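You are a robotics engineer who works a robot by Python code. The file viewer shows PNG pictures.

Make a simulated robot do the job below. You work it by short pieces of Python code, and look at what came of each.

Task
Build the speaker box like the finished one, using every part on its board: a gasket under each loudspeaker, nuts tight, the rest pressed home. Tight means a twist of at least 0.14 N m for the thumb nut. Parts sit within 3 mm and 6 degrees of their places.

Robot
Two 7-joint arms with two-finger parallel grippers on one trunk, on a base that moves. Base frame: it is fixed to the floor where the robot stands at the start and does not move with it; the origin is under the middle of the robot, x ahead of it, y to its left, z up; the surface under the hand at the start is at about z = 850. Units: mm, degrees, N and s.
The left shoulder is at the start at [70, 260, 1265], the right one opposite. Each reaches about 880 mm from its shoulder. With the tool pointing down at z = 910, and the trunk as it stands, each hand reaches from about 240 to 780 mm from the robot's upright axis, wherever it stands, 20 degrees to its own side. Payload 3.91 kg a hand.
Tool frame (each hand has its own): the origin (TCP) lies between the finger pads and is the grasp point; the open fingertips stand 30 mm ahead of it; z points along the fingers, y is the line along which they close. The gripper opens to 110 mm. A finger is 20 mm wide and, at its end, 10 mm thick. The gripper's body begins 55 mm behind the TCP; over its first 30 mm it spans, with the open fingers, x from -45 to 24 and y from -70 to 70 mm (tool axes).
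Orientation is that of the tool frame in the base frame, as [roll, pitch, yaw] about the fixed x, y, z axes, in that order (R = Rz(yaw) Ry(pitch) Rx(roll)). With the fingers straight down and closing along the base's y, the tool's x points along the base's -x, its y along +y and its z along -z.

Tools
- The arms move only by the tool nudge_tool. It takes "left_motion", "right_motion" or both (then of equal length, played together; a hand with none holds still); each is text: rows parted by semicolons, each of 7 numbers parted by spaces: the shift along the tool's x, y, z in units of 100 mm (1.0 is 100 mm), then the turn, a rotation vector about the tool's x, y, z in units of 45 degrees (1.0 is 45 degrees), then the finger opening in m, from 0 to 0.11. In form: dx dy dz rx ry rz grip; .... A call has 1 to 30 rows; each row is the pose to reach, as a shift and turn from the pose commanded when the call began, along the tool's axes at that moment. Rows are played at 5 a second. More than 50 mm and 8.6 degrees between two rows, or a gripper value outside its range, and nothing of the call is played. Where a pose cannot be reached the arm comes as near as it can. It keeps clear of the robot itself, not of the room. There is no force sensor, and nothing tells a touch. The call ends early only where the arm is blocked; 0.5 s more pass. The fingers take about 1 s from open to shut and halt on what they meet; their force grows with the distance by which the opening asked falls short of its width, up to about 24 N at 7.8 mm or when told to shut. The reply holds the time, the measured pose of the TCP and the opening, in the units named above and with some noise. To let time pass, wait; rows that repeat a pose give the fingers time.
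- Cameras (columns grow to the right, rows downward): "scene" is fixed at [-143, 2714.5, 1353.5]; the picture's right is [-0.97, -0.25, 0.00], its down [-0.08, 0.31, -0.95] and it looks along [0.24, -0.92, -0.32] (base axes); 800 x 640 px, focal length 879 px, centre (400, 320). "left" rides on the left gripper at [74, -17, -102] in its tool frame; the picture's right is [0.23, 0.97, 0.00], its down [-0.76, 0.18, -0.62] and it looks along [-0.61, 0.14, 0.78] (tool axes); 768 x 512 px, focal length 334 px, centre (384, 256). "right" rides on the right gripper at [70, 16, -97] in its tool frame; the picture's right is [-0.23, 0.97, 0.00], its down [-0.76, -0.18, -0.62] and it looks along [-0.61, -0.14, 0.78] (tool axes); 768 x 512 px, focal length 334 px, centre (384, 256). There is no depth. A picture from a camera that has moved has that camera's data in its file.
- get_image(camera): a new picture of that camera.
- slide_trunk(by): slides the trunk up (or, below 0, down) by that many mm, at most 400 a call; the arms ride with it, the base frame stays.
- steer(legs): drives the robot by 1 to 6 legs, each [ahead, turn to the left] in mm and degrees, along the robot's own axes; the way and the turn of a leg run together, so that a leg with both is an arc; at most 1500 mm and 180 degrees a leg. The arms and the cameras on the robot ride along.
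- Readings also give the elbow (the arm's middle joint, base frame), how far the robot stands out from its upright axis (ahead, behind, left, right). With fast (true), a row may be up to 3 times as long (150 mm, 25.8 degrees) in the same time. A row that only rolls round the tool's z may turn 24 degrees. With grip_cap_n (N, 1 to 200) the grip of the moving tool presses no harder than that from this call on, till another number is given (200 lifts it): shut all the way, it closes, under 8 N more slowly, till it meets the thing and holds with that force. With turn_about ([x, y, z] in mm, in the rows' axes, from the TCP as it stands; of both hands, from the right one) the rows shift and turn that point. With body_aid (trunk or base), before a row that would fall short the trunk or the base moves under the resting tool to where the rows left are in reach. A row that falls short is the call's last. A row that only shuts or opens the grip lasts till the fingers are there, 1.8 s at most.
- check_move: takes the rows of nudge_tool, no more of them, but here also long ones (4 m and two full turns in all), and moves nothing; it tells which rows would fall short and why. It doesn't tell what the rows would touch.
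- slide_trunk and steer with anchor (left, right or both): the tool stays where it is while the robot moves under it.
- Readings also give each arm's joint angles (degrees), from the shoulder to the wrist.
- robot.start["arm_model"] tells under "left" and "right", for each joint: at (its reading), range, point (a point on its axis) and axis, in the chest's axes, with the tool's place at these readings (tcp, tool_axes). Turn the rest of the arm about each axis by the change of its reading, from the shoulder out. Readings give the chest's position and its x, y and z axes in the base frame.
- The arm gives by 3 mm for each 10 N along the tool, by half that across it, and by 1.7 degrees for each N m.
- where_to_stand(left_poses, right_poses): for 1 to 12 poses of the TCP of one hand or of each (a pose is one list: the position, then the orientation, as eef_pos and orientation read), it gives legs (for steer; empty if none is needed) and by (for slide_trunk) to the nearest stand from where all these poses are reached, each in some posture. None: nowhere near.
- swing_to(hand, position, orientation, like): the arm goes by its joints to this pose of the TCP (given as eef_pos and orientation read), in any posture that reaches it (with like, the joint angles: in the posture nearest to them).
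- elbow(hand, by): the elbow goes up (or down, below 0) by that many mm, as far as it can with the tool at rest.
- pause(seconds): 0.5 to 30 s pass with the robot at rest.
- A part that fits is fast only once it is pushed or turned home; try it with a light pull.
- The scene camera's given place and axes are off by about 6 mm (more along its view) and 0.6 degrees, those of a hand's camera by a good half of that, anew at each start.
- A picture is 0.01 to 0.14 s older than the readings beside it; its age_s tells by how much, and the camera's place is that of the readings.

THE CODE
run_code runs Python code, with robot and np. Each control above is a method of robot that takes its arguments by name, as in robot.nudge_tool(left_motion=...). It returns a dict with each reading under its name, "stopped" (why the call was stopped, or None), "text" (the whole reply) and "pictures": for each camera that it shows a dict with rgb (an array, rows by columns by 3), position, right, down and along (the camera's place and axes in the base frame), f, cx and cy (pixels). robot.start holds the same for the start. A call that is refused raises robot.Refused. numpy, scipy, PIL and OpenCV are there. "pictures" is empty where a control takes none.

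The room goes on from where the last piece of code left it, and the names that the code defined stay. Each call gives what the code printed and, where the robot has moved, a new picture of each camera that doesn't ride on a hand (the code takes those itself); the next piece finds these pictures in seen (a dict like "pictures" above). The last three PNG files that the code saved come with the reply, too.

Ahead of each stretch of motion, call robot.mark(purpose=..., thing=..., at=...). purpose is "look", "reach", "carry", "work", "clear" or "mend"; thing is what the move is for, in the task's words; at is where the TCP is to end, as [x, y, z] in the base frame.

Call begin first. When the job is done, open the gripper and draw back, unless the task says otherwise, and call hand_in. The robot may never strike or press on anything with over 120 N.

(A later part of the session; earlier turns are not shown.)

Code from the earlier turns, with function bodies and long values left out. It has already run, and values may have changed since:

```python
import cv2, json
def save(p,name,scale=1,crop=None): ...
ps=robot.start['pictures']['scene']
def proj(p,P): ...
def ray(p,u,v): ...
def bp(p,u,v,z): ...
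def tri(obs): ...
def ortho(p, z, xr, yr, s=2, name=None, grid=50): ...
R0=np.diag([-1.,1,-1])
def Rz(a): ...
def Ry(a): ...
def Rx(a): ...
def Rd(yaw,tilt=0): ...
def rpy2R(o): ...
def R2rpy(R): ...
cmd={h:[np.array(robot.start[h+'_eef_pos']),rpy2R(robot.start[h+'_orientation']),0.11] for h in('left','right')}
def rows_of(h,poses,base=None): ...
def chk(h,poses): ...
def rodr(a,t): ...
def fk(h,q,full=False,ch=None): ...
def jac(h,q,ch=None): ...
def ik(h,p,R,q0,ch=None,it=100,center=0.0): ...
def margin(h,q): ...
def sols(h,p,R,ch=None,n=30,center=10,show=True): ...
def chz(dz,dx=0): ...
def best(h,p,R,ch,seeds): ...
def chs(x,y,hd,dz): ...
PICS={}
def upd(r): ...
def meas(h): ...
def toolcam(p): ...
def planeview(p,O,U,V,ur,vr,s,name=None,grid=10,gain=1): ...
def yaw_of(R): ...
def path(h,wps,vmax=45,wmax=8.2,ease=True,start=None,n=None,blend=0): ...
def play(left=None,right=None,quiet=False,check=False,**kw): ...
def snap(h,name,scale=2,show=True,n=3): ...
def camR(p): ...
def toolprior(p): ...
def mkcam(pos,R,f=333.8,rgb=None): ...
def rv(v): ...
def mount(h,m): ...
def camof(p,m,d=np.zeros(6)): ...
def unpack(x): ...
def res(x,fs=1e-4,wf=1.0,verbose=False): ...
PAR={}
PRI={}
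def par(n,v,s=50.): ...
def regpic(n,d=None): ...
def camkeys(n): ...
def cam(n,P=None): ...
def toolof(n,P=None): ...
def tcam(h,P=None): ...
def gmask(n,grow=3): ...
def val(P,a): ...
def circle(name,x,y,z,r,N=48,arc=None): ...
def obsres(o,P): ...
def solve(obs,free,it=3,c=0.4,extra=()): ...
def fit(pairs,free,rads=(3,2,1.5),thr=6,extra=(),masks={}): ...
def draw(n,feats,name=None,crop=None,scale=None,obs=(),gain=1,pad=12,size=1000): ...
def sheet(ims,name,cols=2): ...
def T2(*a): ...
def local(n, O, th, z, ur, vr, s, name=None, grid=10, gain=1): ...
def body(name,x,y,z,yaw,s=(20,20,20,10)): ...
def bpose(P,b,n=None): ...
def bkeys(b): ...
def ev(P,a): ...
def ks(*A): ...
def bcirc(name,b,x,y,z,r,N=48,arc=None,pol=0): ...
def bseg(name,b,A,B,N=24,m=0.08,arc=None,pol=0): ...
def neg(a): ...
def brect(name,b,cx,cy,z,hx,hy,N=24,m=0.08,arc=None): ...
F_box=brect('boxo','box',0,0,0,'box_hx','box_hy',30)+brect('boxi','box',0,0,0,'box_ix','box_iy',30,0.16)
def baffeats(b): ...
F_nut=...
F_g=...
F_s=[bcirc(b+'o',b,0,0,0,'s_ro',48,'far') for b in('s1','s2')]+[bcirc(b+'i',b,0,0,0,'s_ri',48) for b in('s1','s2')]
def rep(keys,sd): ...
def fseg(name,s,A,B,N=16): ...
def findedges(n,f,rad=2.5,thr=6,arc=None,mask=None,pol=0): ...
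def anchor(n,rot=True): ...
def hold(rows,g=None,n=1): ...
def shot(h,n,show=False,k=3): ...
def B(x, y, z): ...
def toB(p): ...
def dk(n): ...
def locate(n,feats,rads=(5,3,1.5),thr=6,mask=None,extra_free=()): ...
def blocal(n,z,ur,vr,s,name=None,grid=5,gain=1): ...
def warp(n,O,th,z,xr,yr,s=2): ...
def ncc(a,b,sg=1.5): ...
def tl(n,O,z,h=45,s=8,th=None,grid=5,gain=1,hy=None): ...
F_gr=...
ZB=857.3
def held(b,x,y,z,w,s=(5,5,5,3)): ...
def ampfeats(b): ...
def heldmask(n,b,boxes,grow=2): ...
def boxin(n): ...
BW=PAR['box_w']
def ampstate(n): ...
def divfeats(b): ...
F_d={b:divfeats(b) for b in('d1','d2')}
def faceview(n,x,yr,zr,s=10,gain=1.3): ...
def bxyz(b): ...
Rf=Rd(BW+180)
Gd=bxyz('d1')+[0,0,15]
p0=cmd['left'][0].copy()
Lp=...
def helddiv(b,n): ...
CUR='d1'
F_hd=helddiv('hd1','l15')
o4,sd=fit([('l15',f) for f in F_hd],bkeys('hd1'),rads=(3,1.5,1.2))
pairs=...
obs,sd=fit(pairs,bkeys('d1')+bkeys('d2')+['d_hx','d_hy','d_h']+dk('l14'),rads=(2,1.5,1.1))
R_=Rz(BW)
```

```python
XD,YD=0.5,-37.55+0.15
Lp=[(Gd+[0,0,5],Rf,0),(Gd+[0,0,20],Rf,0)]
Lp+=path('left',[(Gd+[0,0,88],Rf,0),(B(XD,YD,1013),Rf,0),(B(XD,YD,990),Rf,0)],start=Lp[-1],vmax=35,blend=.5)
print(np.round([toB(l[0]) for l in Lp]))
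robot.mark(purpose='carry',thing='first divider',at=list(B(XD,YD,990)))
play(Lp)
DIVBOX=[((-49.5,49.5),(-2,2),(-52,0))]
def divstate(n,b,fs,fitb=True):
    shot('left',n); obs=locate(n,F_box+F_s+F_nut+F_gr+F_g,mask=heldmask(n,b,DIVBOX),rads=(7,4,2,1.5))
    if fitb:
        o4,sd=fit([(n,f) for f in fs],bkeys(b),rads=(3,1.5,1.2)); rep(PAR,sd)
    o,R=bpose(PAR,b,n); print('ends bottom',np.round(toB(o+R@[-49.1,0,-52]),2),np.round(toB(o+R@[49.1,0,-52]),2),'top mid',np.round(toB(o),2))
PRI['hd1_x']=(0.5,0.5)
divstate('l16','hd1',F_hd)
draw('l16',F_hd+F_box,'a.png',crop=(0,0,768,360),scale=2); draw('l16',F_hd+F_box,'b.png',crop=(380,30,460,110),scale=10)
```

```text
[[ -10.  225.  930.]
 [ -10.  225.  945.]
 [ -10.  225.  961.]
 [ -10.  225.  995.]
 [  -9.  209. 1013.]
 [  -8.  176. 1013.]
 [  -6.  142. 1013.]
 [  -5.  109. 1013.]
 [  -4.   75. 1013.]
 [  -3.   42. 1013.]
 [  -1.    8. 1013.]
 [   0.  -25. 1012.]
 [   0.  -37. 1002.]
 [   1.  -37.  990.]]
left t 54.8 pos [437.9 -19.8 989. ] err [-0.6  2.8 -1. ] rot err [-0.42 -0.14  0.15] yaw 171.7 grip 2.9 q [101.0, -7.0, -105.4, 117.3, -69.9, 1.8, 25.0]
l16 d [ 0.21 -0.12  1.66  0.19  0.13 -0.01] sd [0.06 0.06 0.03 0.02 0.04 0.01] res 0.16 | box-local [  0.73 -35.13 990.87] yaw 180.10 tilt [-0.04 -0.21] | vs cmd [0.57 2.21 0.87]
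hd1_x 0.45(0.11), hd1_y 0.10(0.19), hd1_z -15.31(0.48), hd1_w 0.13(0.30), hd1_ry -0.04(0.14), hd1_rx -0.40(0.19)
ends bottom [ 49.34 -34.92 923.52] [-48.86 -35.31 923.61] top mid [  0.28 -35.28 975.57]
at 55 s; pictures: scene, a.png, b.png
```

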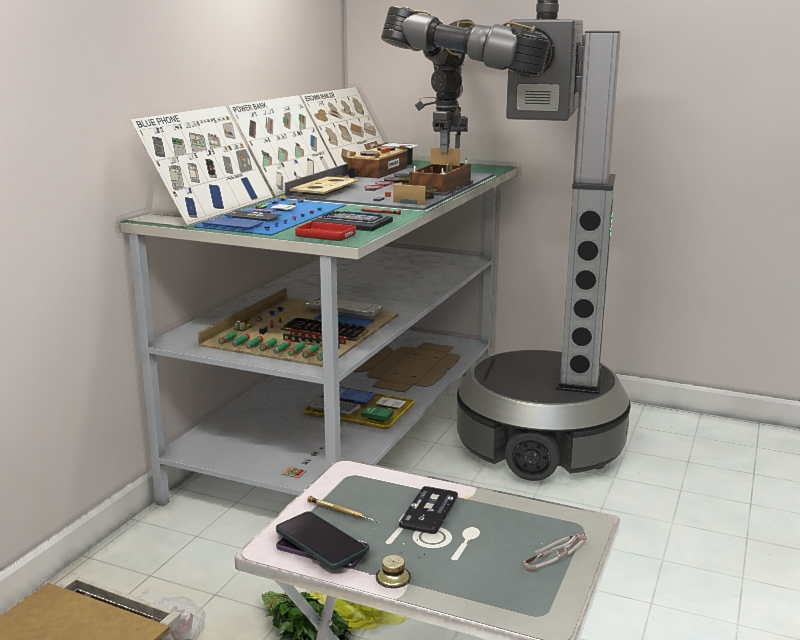

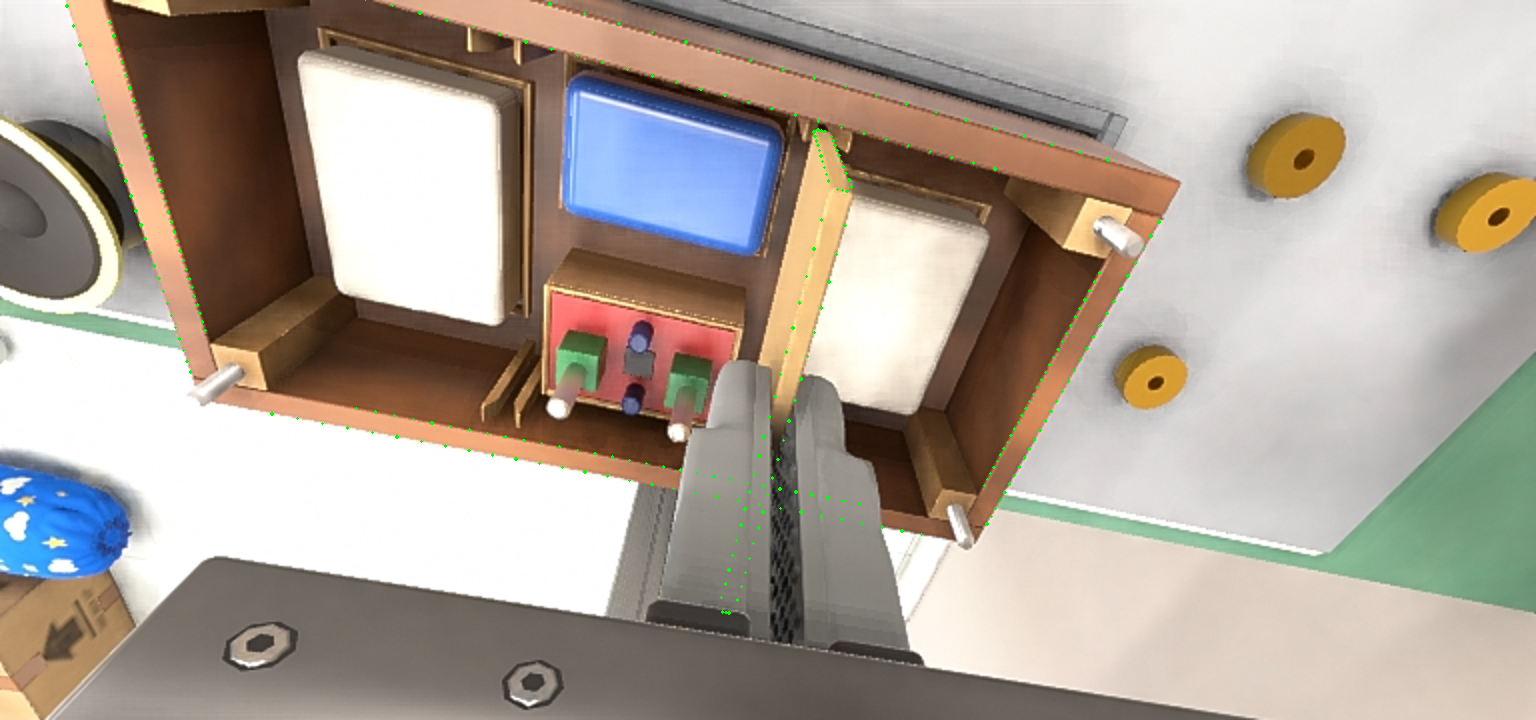

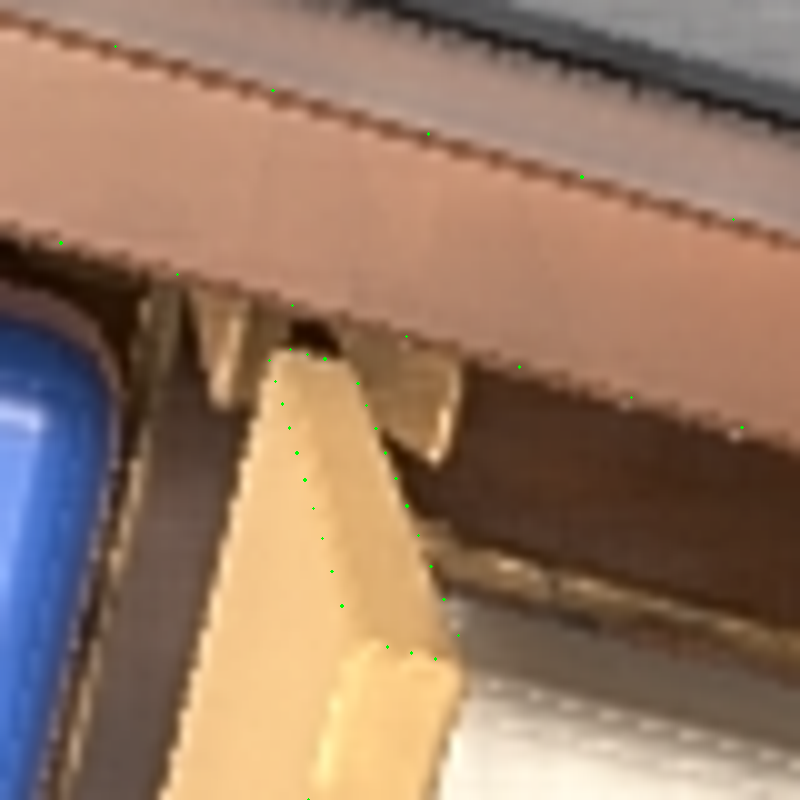

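```python
anchor('l16')
XD,YD=0.45,-37.6
play([(B(XD,YD,z),Rf,0) for z in (988.5,985.5,981.5)])
divstate('l17','hd1',F_hd)
draw('l17',[],'b.png',crop=(380,30,460,110),scale=10)
```

```text
anchor left [0.57 2.21 0.87] [-0.21  0.04  0.1 ]
left t 55.8 pos [437.4 -22.  981.2] err [-1.   0.8 -0.3] rot err [-0.41 -0.04  0.15] yaw 171.7 grip 2.9 q [99.8, -7.7, -106.3, 116.4, -69.7, 0.8, 24.5]
l17 d [ 0.8  -0.82 -0.89  0.18  0.14 -0.06] sd [0.06 0.06 0.03 0.02 0.03 0.01] res 0.19 | box-local [  0.51 -38.24 980.78] yaw 180.06 tilt [-0.12 -0.21] | vs cmd [-0.03 -0.65 -0.72]
hd1_x 0.49(0.11), hd1_y 0.15(0.19), hd1_z -15.30(0.48), hd1_w 0.19(0.29), hd1_ry -0.19(0.15), hd1_rx -0.37(0.20)
ends bottom [ 48.85 -38.11 913.24] [-49.35 -38.54 913.72] top mid [  0.   -38.46 965.48]
at 56 s; pictures: scene, b.png
```

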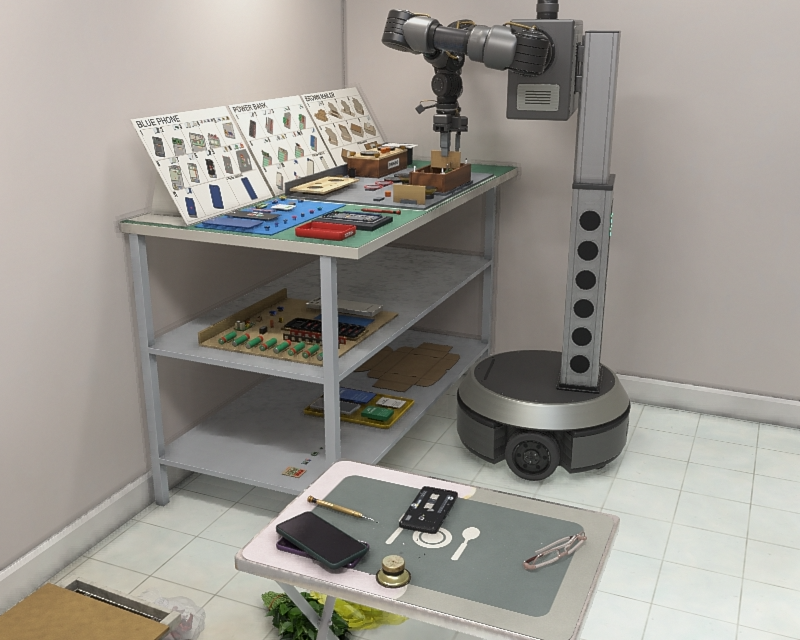

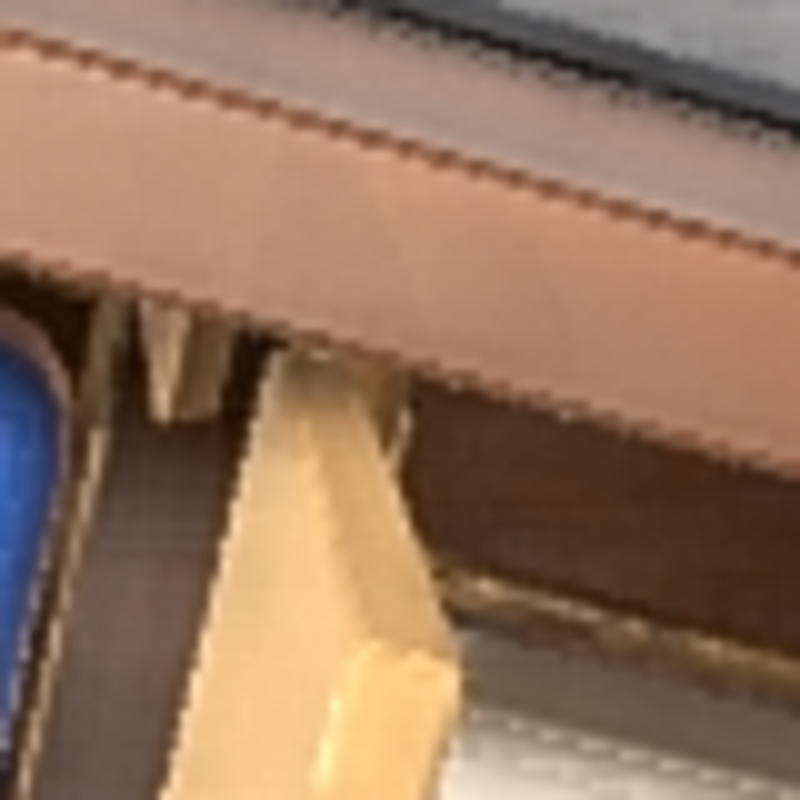

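```python
YD=-37.1; XD=0.55
robot.mark(purpose='work',thing='first divider: slide down and press home',at=list(B(XD,YD,932.5)))
play([(B(XD,YD,z),Rf,0) for z in (978,973,967)])
if meas('left')[0][2]-967<2.5:
    play([(B(XD,YD,z),Rf,0) for z in (958,947,938,932.5,927.5)])
divstate('l18','hd1',F_hd[:4],fitb=False)
draw('l18',F_hd[:4],'b.png',crop=(300,30,560,290),scale=4)
```

```text
left t 56.8 pos [438.3 -21.  965.4] err [-0.3  1.3 -1.6] rot err [-0.33 -0.15  0.05] yaw 171.6 grip 2.9 q [98.7, -8.1, -108.7, 115.5, -68.1, -0.8, 23.8]
left t 58.0 pos [437.7 -22.  932.7] err [-0.9  0.3  5.2] rot err [-0.4   0.06  0.15] yaw 171.7 grip 2.9 q [94.5, -8.7, -111.9, 112.8, -67.0, -4.6, 21.4]
l18 d [ 0.71 -0.29 -0.05  0.14  0.16 -0.08] sd [0.03 0.08 0.08 0.02 0.04 0.02] res 0.22 | box-local [  0.17 -37.58 932.51] yaw 179.97 tilt [-0.13 -0.21] | vs cmd [-0.45 -0.42  5.01]
ends bottom [ 48.49 -37.53 864.97] [-49.71 -37.8  865.47] top mid [ -0.34 -37.79 917.22]
at 58 s; pictures: scene, b.png
```

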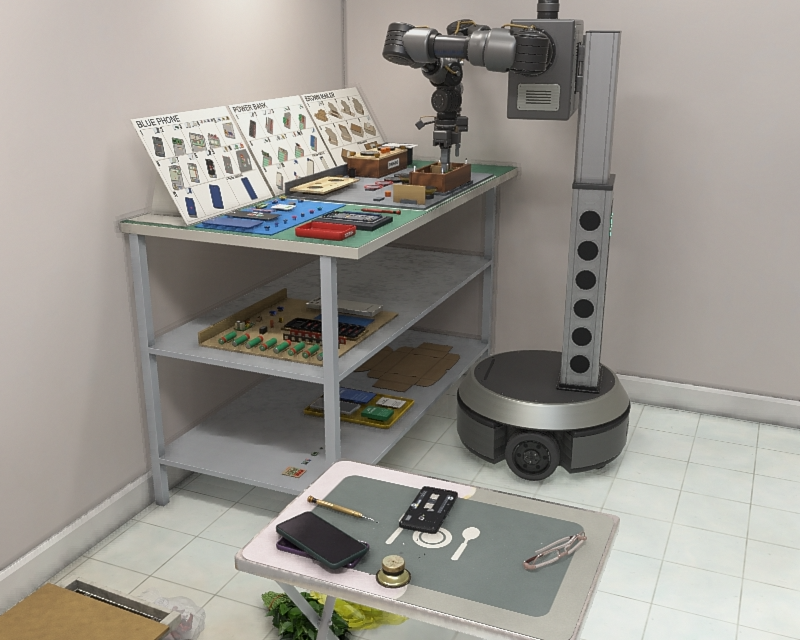

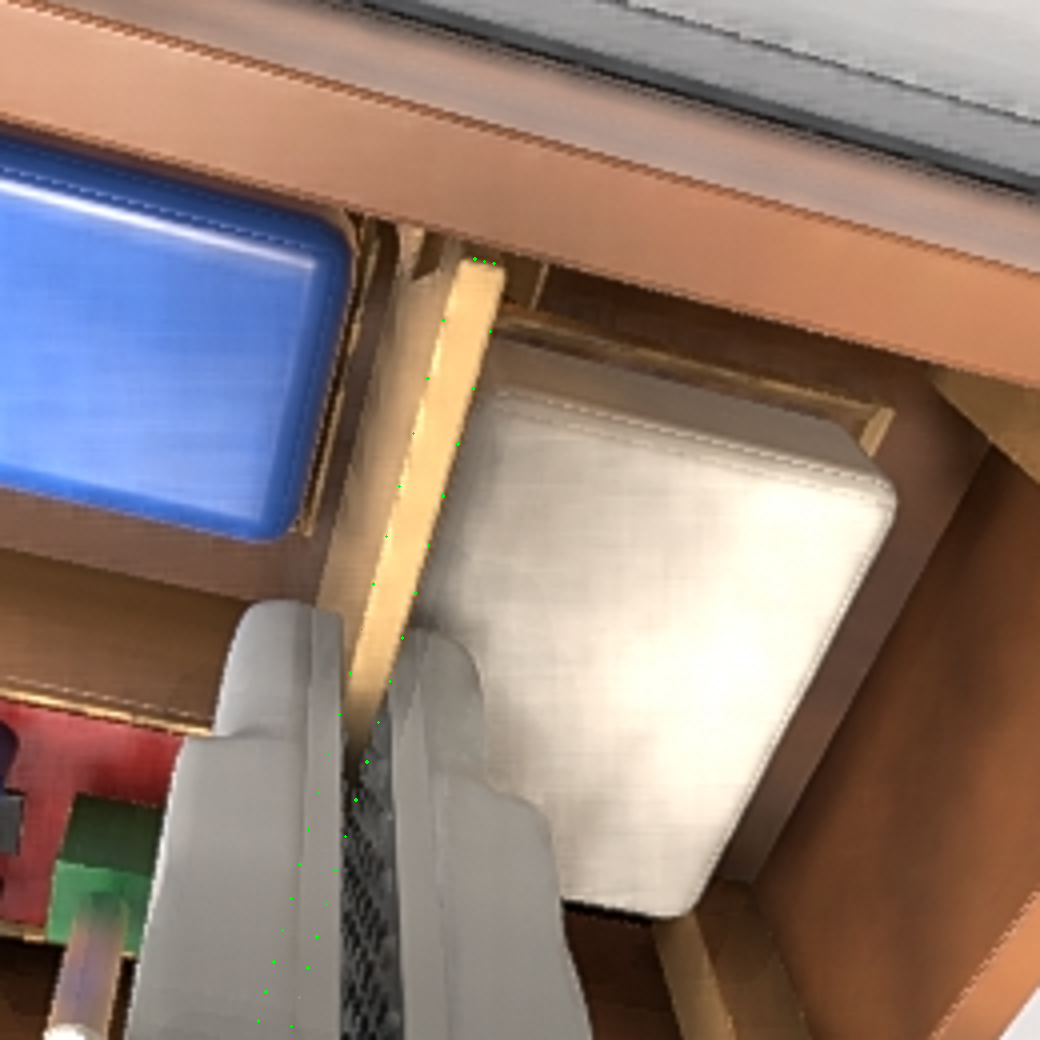

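```python
robot.mark(purpose='work',thing='first divider: light pull',at=list(B(XD,YD,937)))
play([(B(XD,YD,933),Rf,0)])
play([(B(XD,YD,z),Rf,0) for z in (933.5,935,937.5)],grip_cap_n=1.2)
divstate('l19','hd1',F_hd[:4],fitb=False)
def cmpz(ns,z,ur,vr,s,gain=1): return [blocal(n,z,ur,vr,s,gain=gain) for n in ns]
sheet(cmpz(('l18','l19'),917.2,(20,55),(-58,-8),18),'a.png',2)
```

```text
left t 58.5 pos [438.  -22.1 932.7] err [-0.6  0.2 -0.3] rot err [-0.31 -0.05  0.05] yaw 171.6 grip 2.9 q [94.6, -8.8, -111.8, 113.1, -67.1, -4.6, 21.7]
left t 59.6 pos [438.4 -22.7 936.2] err [-0.2 -0.4 -1.3] rot err [-0.31 -0.05  0.05] yaw 171.6 grip 3.9 q [95.0, -8.8, -111.5, 113.2, -67.4, -4.2, 21.9]
l19 d [ 0.55  0.62 -0.08  0.17  0.14 -0.07] sd [0.03 0.08 0.07 0.02 0.04 0.02] res 0.24 | box-local [  0.86 -37.97 935.9 ] yaw 179.96 tilt [-0.07 -0.14] | vs cmd [ 0.18 -0.9  -1.6 ]
ends bottom [ 49.25 -37.82 868.4 ] [-48.95 -38.08 868.81] top mid [  0.36 -38.16 920.6 ]
at 60 s; pictures: scene, a.png
```

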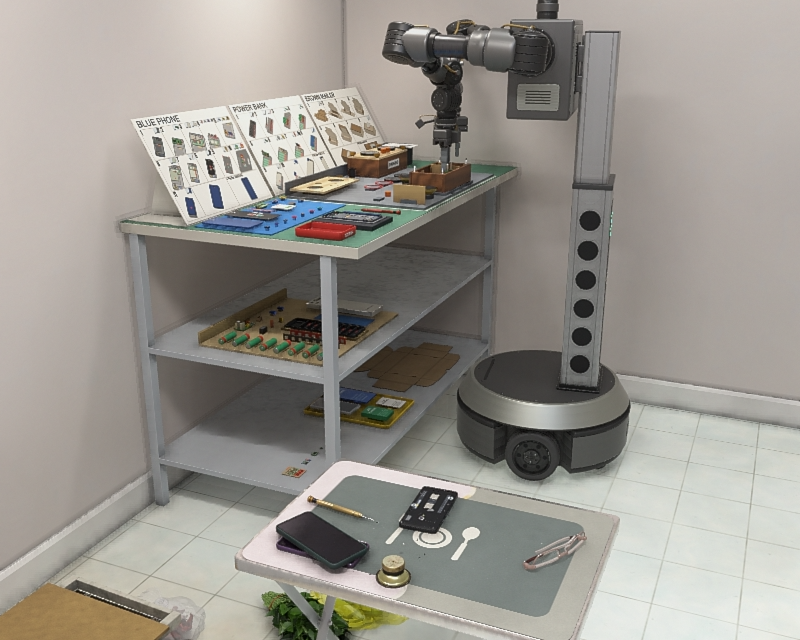

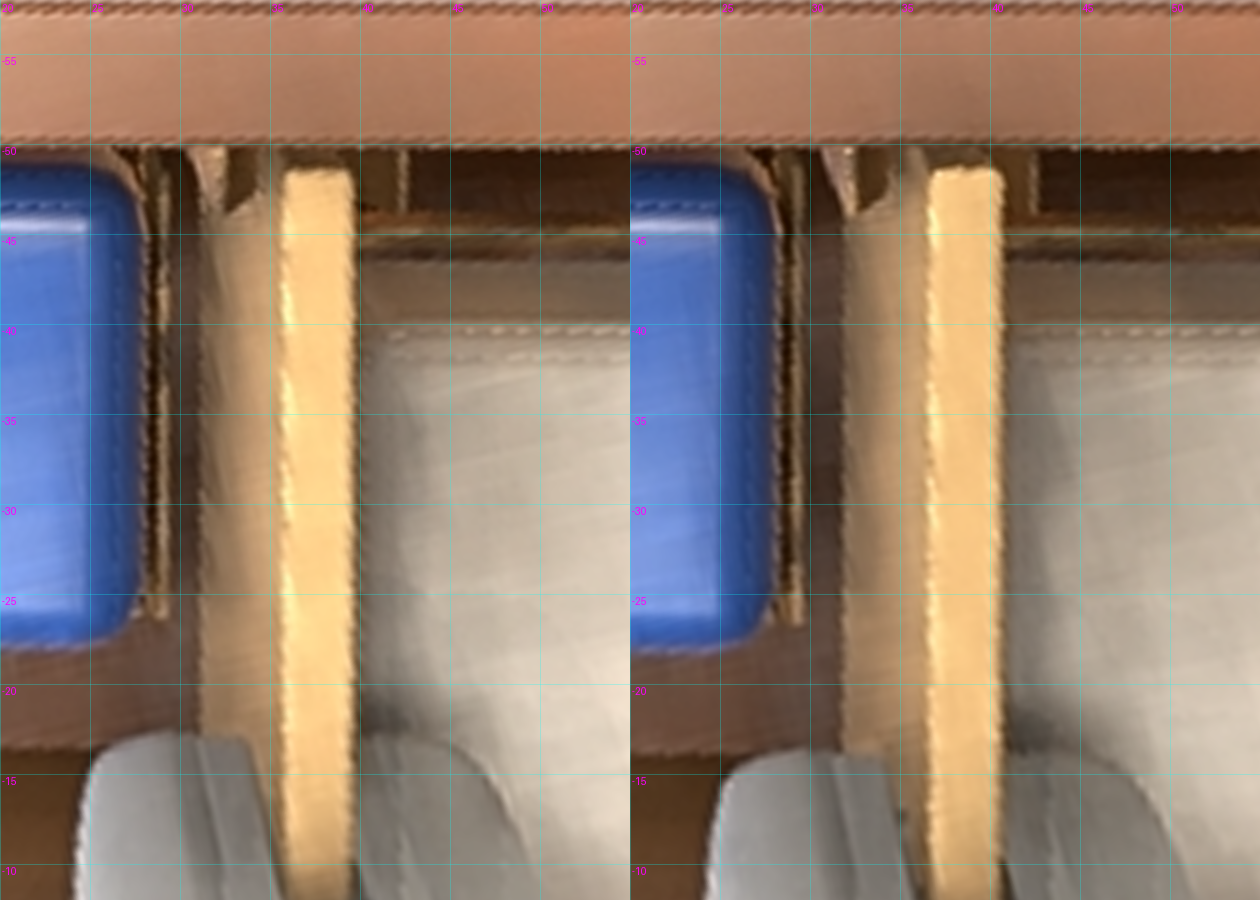

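```python
def rawdiff(a,b,crop): 
    x0,y0,x1,y1=crop; A=PICS[a]['rgb'][y0:y1,x0:x1].astype(np.float32).mean(2); Bq=PICS[b]['rgb'][y0:y1,x0:x1].astype(np.float32).mean(2)
    return np.round(cv2.phaseCorrelate(A,Bq,cv2.createHanningWindow(A.shape[::-1],cv2.CV_32F))[0],2)
print('shift of divider end in picture',rawdiff('l18','l19',(410,88,432,112)))
robot.mark(purpose='mend',thing='first divider: lift and press home again',at=list(B(XD,YD,932.5)))
play([(B(XD,YD,z),Rf,0) for z in (938,943,950,943,934,928,923.5,923.5,929,932.8)],grip_cap_n=200)
shot('left','l20'); locate('l20',F_box+F_s+F_nut+F_gr+F_g,mask=heldmask('l20','hd1',DIVBOX),rads=(7,4,2,1.5))
robot.mark(purpose='work',thing='first divider: light pull',at=list(B(XD,YD,937)))
play([(B(XD,YD,z),Rf,0) for z in (932.8,932.8,933.5,935,937.5)],grip_cap_n=1)
divstate('l21','hd1',F_hd[:4],fitb=False)
print('shift of divider end in picture',rawdiff('l20','l21',(410,88,432,112)))
sheet([draw(n,[],crop=(385,70,455,140),scale=10) for n in('l20','l21')],'a.png',2)
```

```text
shift of divider end in picture [ 0.39 -0.51]
left t 62.0 pos [438.6 -21.2 932.1] err [ 0.   1.1 -0.7] rot err [-0.21 -0.07 -0.05] yaw 171.5 grip 3.0 q [94.4, -8.8, -111.6, 112.9, -67.6, -4.7, 21.5]
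l20 d [ 0.17 -0.56  0.29  0.12  0.14 -0.04] sd [0.06 0.14 0.19 0.03 0.04 0.02] res 0.23 | box-local [  1.02 -37.17 932.1 ] yaw 179.87 tilt [-0.06 -0.06] | vs cmd [ 0.45 -0.14 -0.7 ]
left t 63.4 pos [439.2 -23.1 937.9] err [ 0.6 -0.8  0.4] rot err [-0.11 -0.08  0.05] yaw 171.6 grip 4.1 q [94.9, -8.7, -111.1, 113.2, -67.8, -4.0, 21.7]
l21 d [-0.23 -0.26 -0.73  0.08  0.11 -0.04] sd [0.03 0.07 0.04 0.02 0.04 0.01] res 0.24 | box-local [  1.3  -37.63 936.86] yaw 179.88 tilt [-0.08 -0.03] | vs cmd [ 0.66 -0.63 -0.64]
ends bottom [ 49.66 -37.44 869.34] [-48.54 -37.56 869.78] top mid [  0.79 -37.79 921.56]
shift of divider end in picture [ 0.27 -0.33]
at 63 s; pictures: scene, a.png
```

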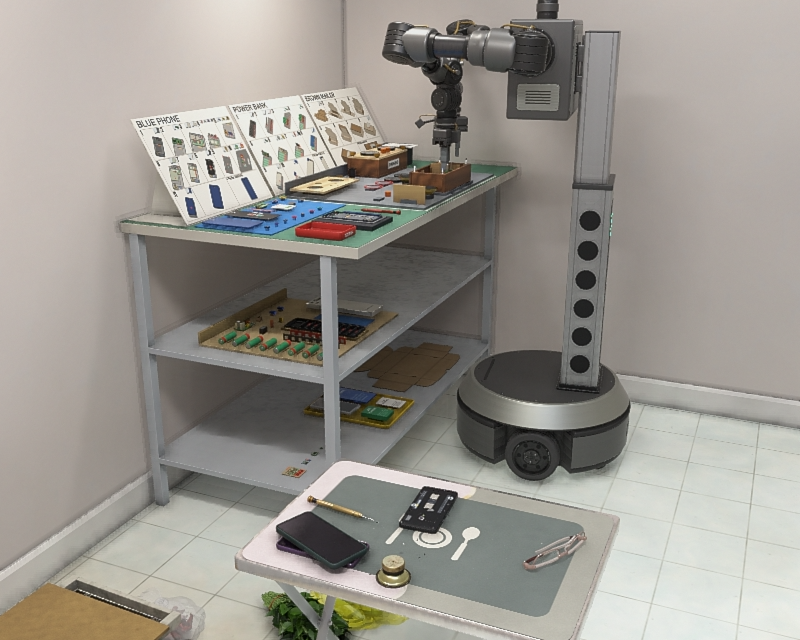

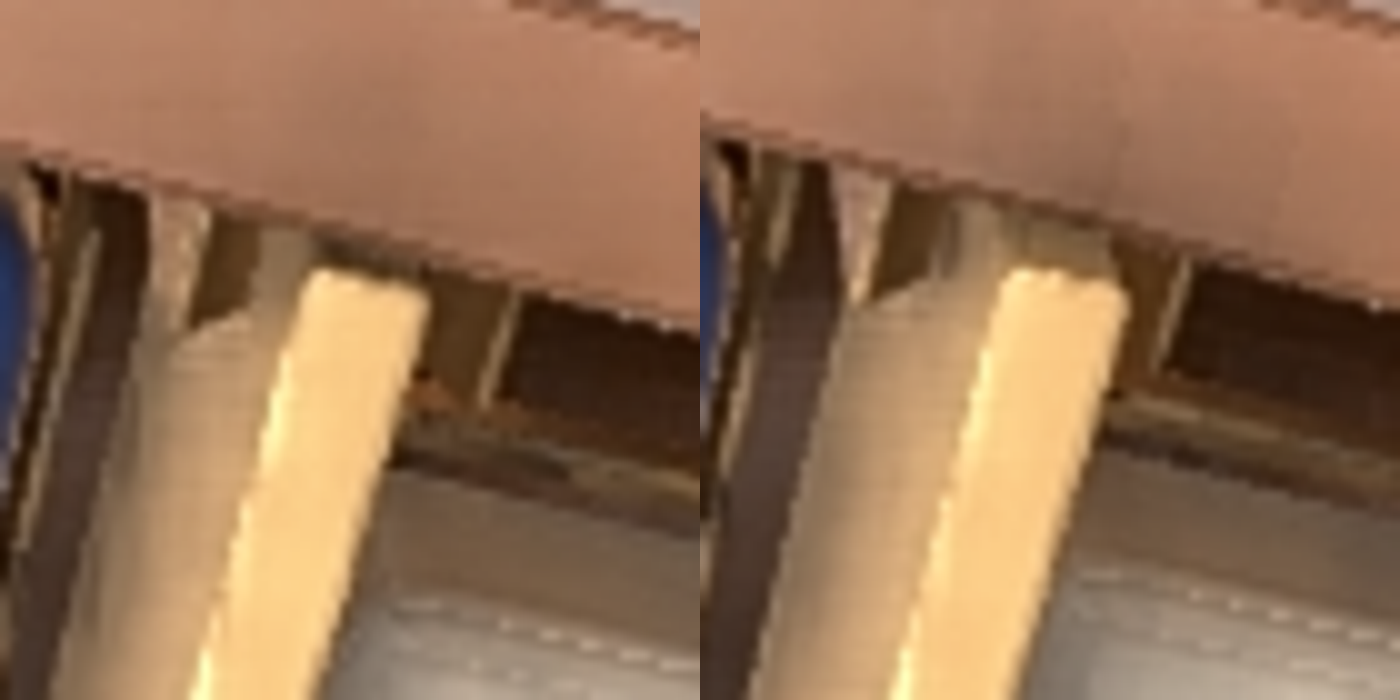

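```python
robot.mark(purpose='work',thing='first divider: press home',at=list(B(XD,YD,932.5)))
play([(B(XD,YD,z),Rf,0) for z in (937,932,927.5,931.5)]+[(B(XD,YD,931.5),Rf,.012)],grip_cap_n=200)
Gd=bxyz('d2')+[0,0,15]; Gc=Gd+[1.5,1.5,-1]
Lp=[(B(XD,YD,942),Rf,.012)]
Lp+=path('left',[(B(XD,YD,985),Rf,.014),(Gc+[0,-8,60],Rf,.02),(Gc+[0,0,30],Rf,.02),(Gc,Rf,.02)],start=Lp[-1],vmax=40,blend=.55)
print(np.round([toB(l[0]) for l in Lp]))
robot.mark(purpose='reach',thing='second divider',at=list(Gd))
play(Lp)
shot('left','l22')
obs=locate('l22',F_box+F_s+F_d['d2']+['kLo','d2e0']); print(toolof('l22')[0]-Gd)
draw('l22',F_box+F_s+F_d['d2'],'a.png',crop=(0,0,768,380),scale=2)
```

```text
left t 65.1 pos [438.8 -23.4 931. ] err [ 0.2 -1.1 -0.5] rot err [-0.11 -0.08  0.05] yaw 171.6 grip 11.9 q [94.2, -8.9, -111.7, 112.6, -67.7, -4.7, 21.3]
[[  1. -37. 942.]
 [  1. -37. 962.]
 [  0. -20. 984.]
 [ -1.  18. 985.]
 [ -2.  58. 985.]
 [ -3.  97. 984.]
 [ -4. 136. 984.]
 [ -5. 176. 984.]
 [ -6. 215. 984.]
 [ -7. 254. 983.]
 [ -8. 278. 964.]
 [ -9. 282. 937.]
 [ -9. 282. 923.]]
left t 68.2 pos [477.2 294.7 922.6] err [ 1.1  0.1 -0.8] rot err [-0.23 -0.17 -0.05] yaw 171.5 grip 20.0 q [95.5, 44.8, -119.8, 129.0, -66.6, -12.9, -18.0]
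l22 d [-0.37  0.69  0.43  0.1  -0.02  0.13] sd [0.08 0.03 0.15 0.05 0.06 0.03] res 0.19 | box-local [ -8.3  282.2  922.59] yaw 180.02 tilt [ 0.1  -0.18] | vs cmd [ 0.59  0.25 -0.85]
[ 2.09017667  1.74684512 -1.84521645]
at 68 s; pictures: scene, a.png
```

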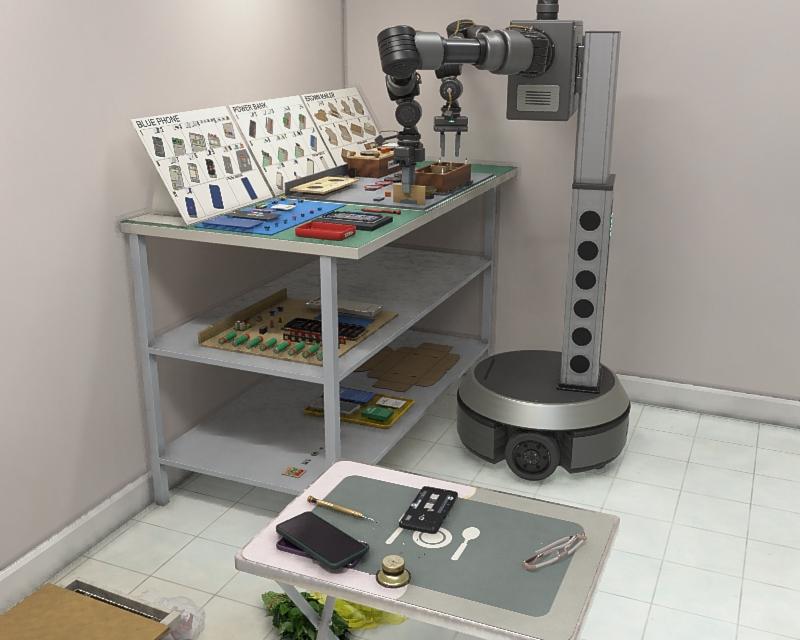

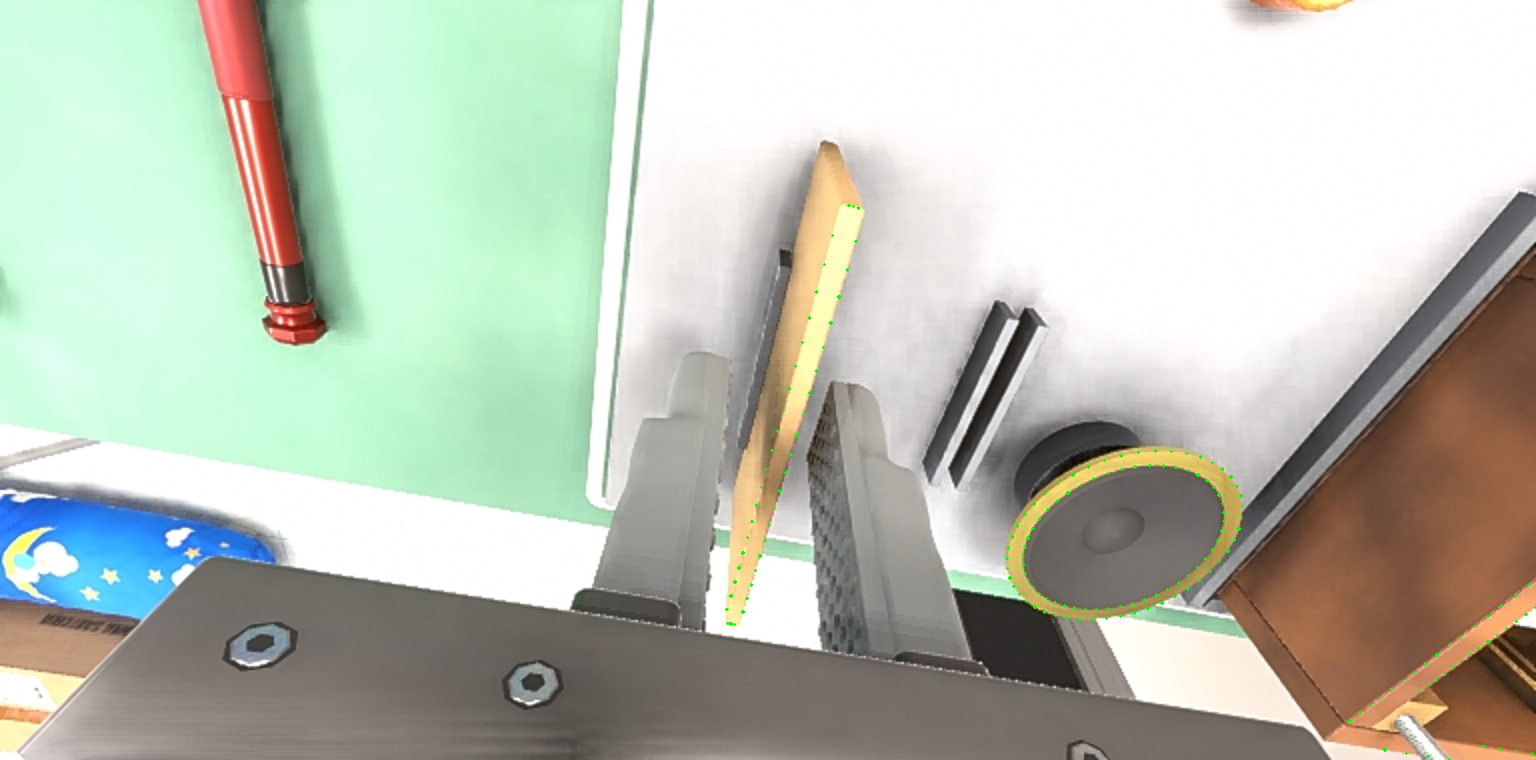

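```python
anchor('l22')
play([(Gd,Rf,.016),(Gd,Rf,0.0)])
shot('left','l23'); obs=locate('l23',F_box+F_s)
CUR='d2'; F_hd=helddiv('hd2','l23')
o4,sd=fit([('l23',f) for f in F_hd],bkeys('hd2'),rads=(3,1.5,1.2)); rep(PAR,sd)
XD,YD=PAR['hd2_x'],37.55
Lp=[(Gd+[0,0,5],Rf,0),(Gd+[0,0,20],Rf,0)]
Lp+=path('left',[(Gd+[0,0,88],Rf,0),(B(XD,YD-1,1013),Rf,0),(B(XD,YD-1,990),Rf,0)],start=Lp[-1],vmax=35,blend=.5)
robot.mark(purpose='carry',thing='second divider',at=list(B(XD,YD,990)))
play(Lp)
divstate('l24','hd2',F_hd)
draw('l24',F_hd+F_box,'a.png',crop=(0,0,768,360),scale=2)
```

```text
anchor left [ 0.59  0.25 -0.85] [-0.18 -0.1   0.02]
left t 68.9 pos [475.5 292.3 924.1] err [ 0.9 -0.8 -0.3] rot err [ 0.2  -0.03 -0.05] yaw 171.5 grip 3.1 q [95.8, 44.1, -119.8, 129.5, -67.2, -12.8, -16.7]
l23 d [-0.42  0.66  0.59  0.06  0.    0.07] sd [0.15 0.09 0.19 0.06 0.07 0.06] res 0.15 | box-local [ -9.32 279.37 924.63] yaw 179.96 tilt [-0.01  0.3 ] | vs cmd [ 0.67 -0.91  0.19]
prior [  0.78  -0.72 -15.2 ] 0.05549703699844828
hd2_x 0.85(0.11), hd2_y 0.17(0.16), hd2_z -15.33(0.48), hd2_w 0.23(0.25), hd2_ry 0.09(0.14), hd2_rx -0.39(0.19)
left t 72.1 pos [448.4  49.9 988.2] err [-1.3 -0.6 -1.8] rot err [ 0.2  -0.03 -0.05] yaw 171.5 grip 3.1 q [102.9, 2.7, -109.1, 125.9, -67.8, 0.0, 22.5]
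l24 d [ 0.53 -0.28  1.09  0.22  0.12 -0.01] sd [0.06 0.05 0.03 0.02 0.04 0.01] res 0.19 | box-local [  0.62  35.33 989.01] yaw 179.91 tilt [-0.16  0.37] | vs cmd [-0.41 -1.18 -0.99]
hd2_x 0.80(0.12), hd2_y 0.07(0.18), hd2_z -15.18(0.49), hd2_w 0.07(0.28), hd2_ry 0.12(0.14), hd2_rx -0.22(0.19)
ends bottom [ 48.79  35.85 921.76] [-49.41  35.87 921.91] top mid [ -0.23  35.35 973.83]
at 72 s; pictures: scene, a.png
```

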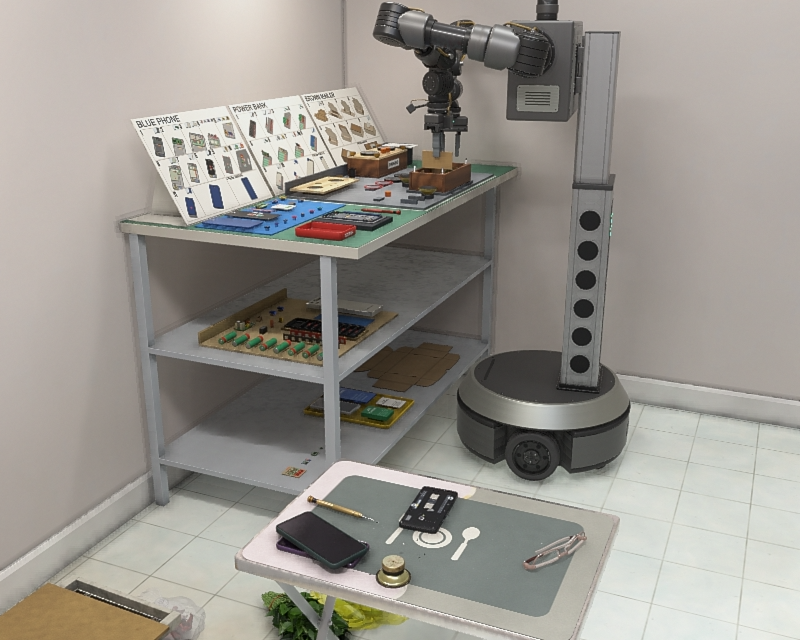

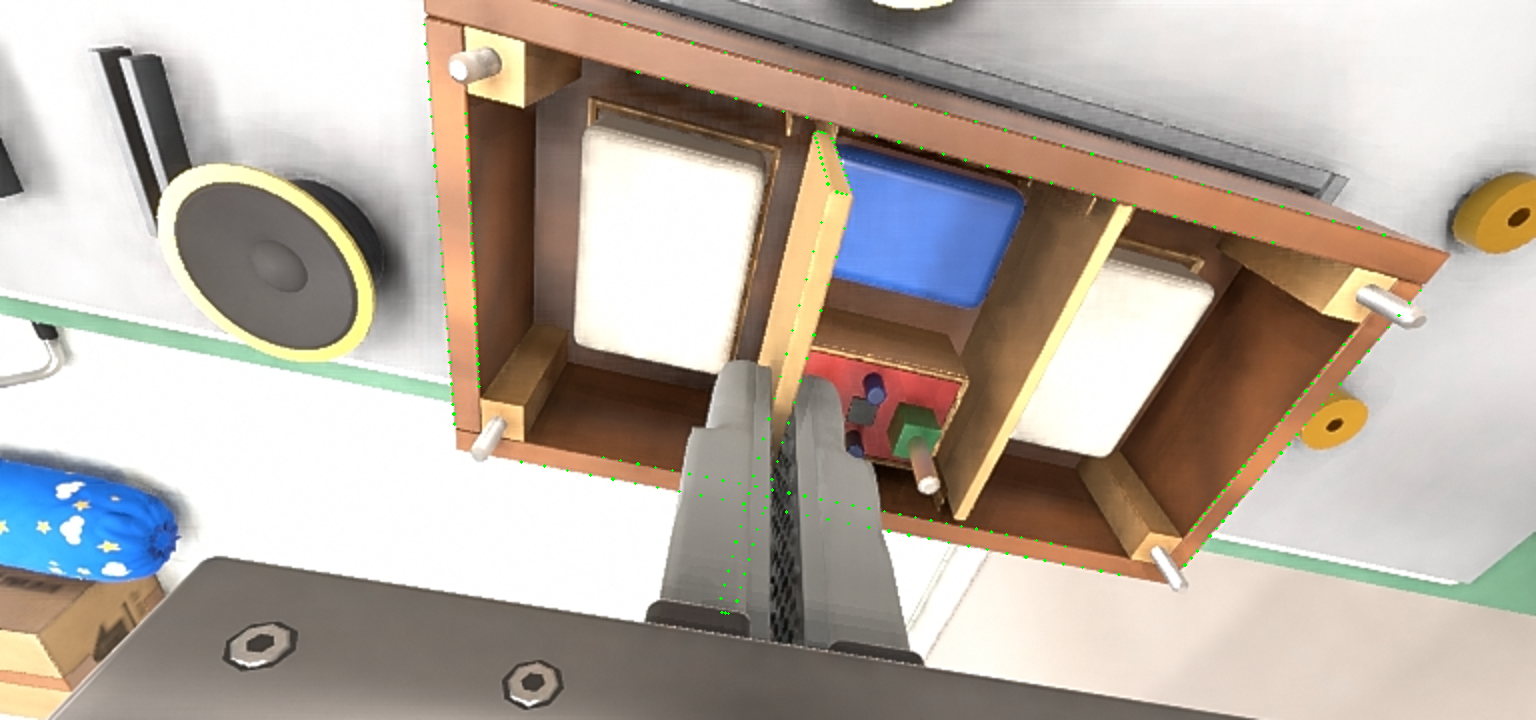

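```python
anchor('l24')
XD,YD=0.75,37.45
robot.mark(purpose='work',thing='second divider: slide down and press home',at=list(B(XD,YD,932.5)))
play([(B(XD,YD,z),Rf,0) for z in (988,985,981.5)])
divstate('l25','hd2',F_hd)
dz=toolof('l25')[0][2]-981.5
if dz<1.5:
    o,R=bpose(PAR,'hd2','l25'); e=toB(o+R@[0,0,-52]); YD-=0.8*(e[1]-37.55); print('YD',YD)
    play([(B(XD,YD,z),Rf,0) for z in (978,973,967)])
    if meas('left')[0][2]-967<2.5:
        play([(B(XD,YD,z),Rf,0) for z in (958,947,938,932.5,927)])
    divstate('l26','hd2',F_hd[:4],fitb=False)
    draw('l26',F_hd[:4],'b.png',crop=(300,30,560,290),scale=4)
```

```text
anchor left [-0.41 -1.18 -0.99] [ 0.37  0.16 -0.09]
left t 73.1 pos [449.6  52.  981.7] err [-0.1  0.6  0.2] rot err [-0.43 -0.14 -0.05] yaw 171.5 grip 3.1 q [101.9, 3.3, -109.7, 126.0, -67.6, -1.4, 21.9]
l25 d [ 0.03 -0.09 -0.1   0.25  0.14 -0.03] sd [0.05 0.05 0.03 0.02 0.04 0.01] res 0.22 | box-local [  0.83  37.55 982.25] yaw 179.91 tilt [-0.03 -0.1 ] | vs cmd [0.1  0.09 0.75]
hd2_x 0.86(0.13), hd2_y 0.05(0.18), hd2_z -15.18(0.49), hd2_w 0.02(0.27), hd2_ry 0.07(0.18), hd2_rx -0.24(0.21)
ends bottom [ 49.13  37.54 915.13] [-49.07  37.66 915.02] top mid [ -0.03  37.47 967.07]
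YD 37.411095767649286
left t 74.1 pos [450.6  51.2 968.1] err [ 0.9 -0.2  1.1] rot err [-0.43 -0.14 -0.05] yaw 171.5 grip 3.1 q [100.1, 2.9, -110.9, 125.0, -67.4, -3.4, 21.1]
left t 75.5 pos [450.2  50.9 932.3] err [ 0.5 -0.5  5.3] rot err [-0.33 -0.15 -0.05] yaw 171.5 grip 3.1 q [95.3, 2.3, -113.8, 121.7, -66.9, -7.8, 18.3]
l26 d [-0.06  0.48  0.24  0.2   0.07 -0.01] sd [0.02 0.04 0.03 0.02 0.04 0.01] res 0.23 | box-local [  1.63  37.09 932.33] yaw 179.96 tilt [ 0.06 -0.07] | vs cmd [ 0.83 -0.45  5.33]
ends bottom [ 50.02  37.17 865.27] [-48.18  37.2  865.03] top mid [  0.79  37.02 917.15]
at 75 s; pictures: scene, b.png
```

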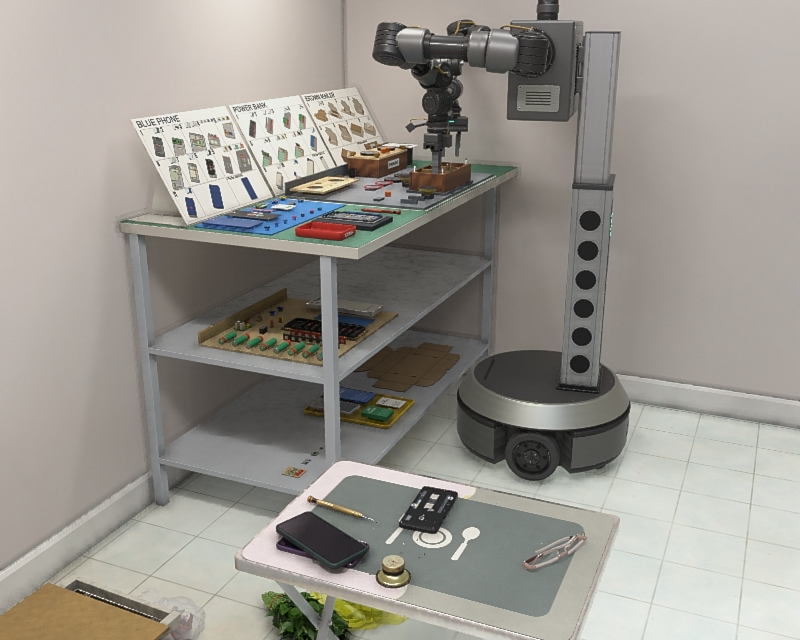

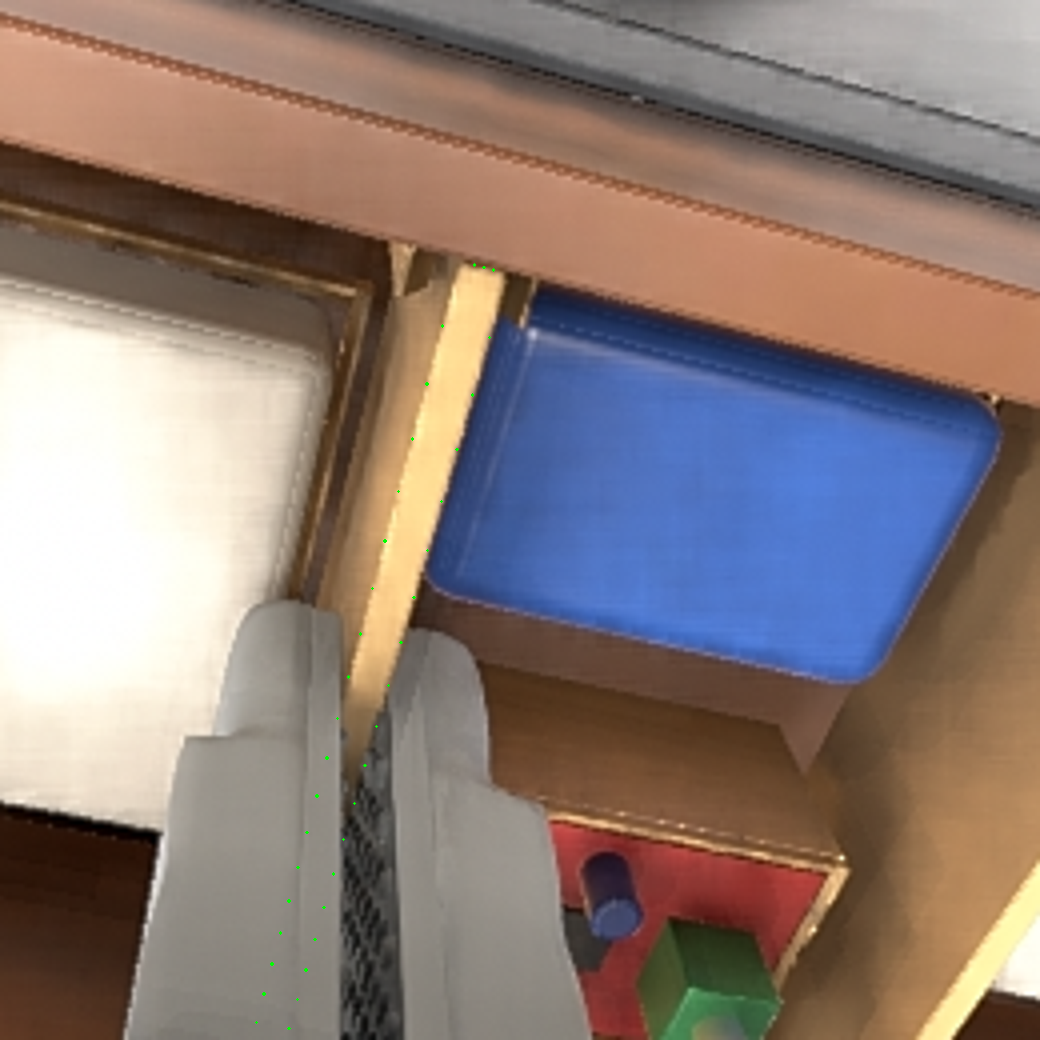

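```python
c=cam('r15'); a=bp(c,1080/2,495/2,852); b=bp(c,1116/2,0,852); print('sheet foot',np.round(toB(a),1),np.round(toB(b),1))
# the sheet's side edge lies in the plane y_local = const
def onplane(c,u,v,yl):
    nrm=Rz(BW)[:,1]; d=ray(c,u,v); t=(yl-toB(c['position'])[1])/(d@nrm); return c['position']+t*d
yl=toB(a)[1]
for u,v in((1300,597),(1530,708)): print(np.round(toB(onplane(c,u/2,v/2,yl)),1))
a2=bp(ps,186,225,852); print(np.round(toB(a2),1),np.round(toB(onplane(ps,131,120,toB(a2)[1])),1))
print('baffle',np.round(toB(bxyz('baf')),1),'nutD',np.round(toB(bxyz('nD')),1))
print('rail',np.round(toB(bp(c,976/2,100/2,ZB)),1))
T2('r15',(1020,300),'r16',(1020,300))
sc=robot.get_image(camera='scene')['pictures']['scene']; save(sc,'a.png',8,(390,70,490,190))
```

```text
sheet foot [407.1 -99.3 852. ] [406.4  55.7 852. ]
[448.8 -99.3 915.1]
[475.8 -99.3 958.6]
[424.5 709.6 852. ] [ 571.4  709.6 1117. ]
baffle [307.2 189.8 877. ] nutD [356.8   0.1 870.1]
rail [371.3  43.  857.3]
[ 1506.1 -1625.8 -2314.4] [[-0.8, -0.4], [0.9, 0.4]]
at 75 s; pictures: a.png
```

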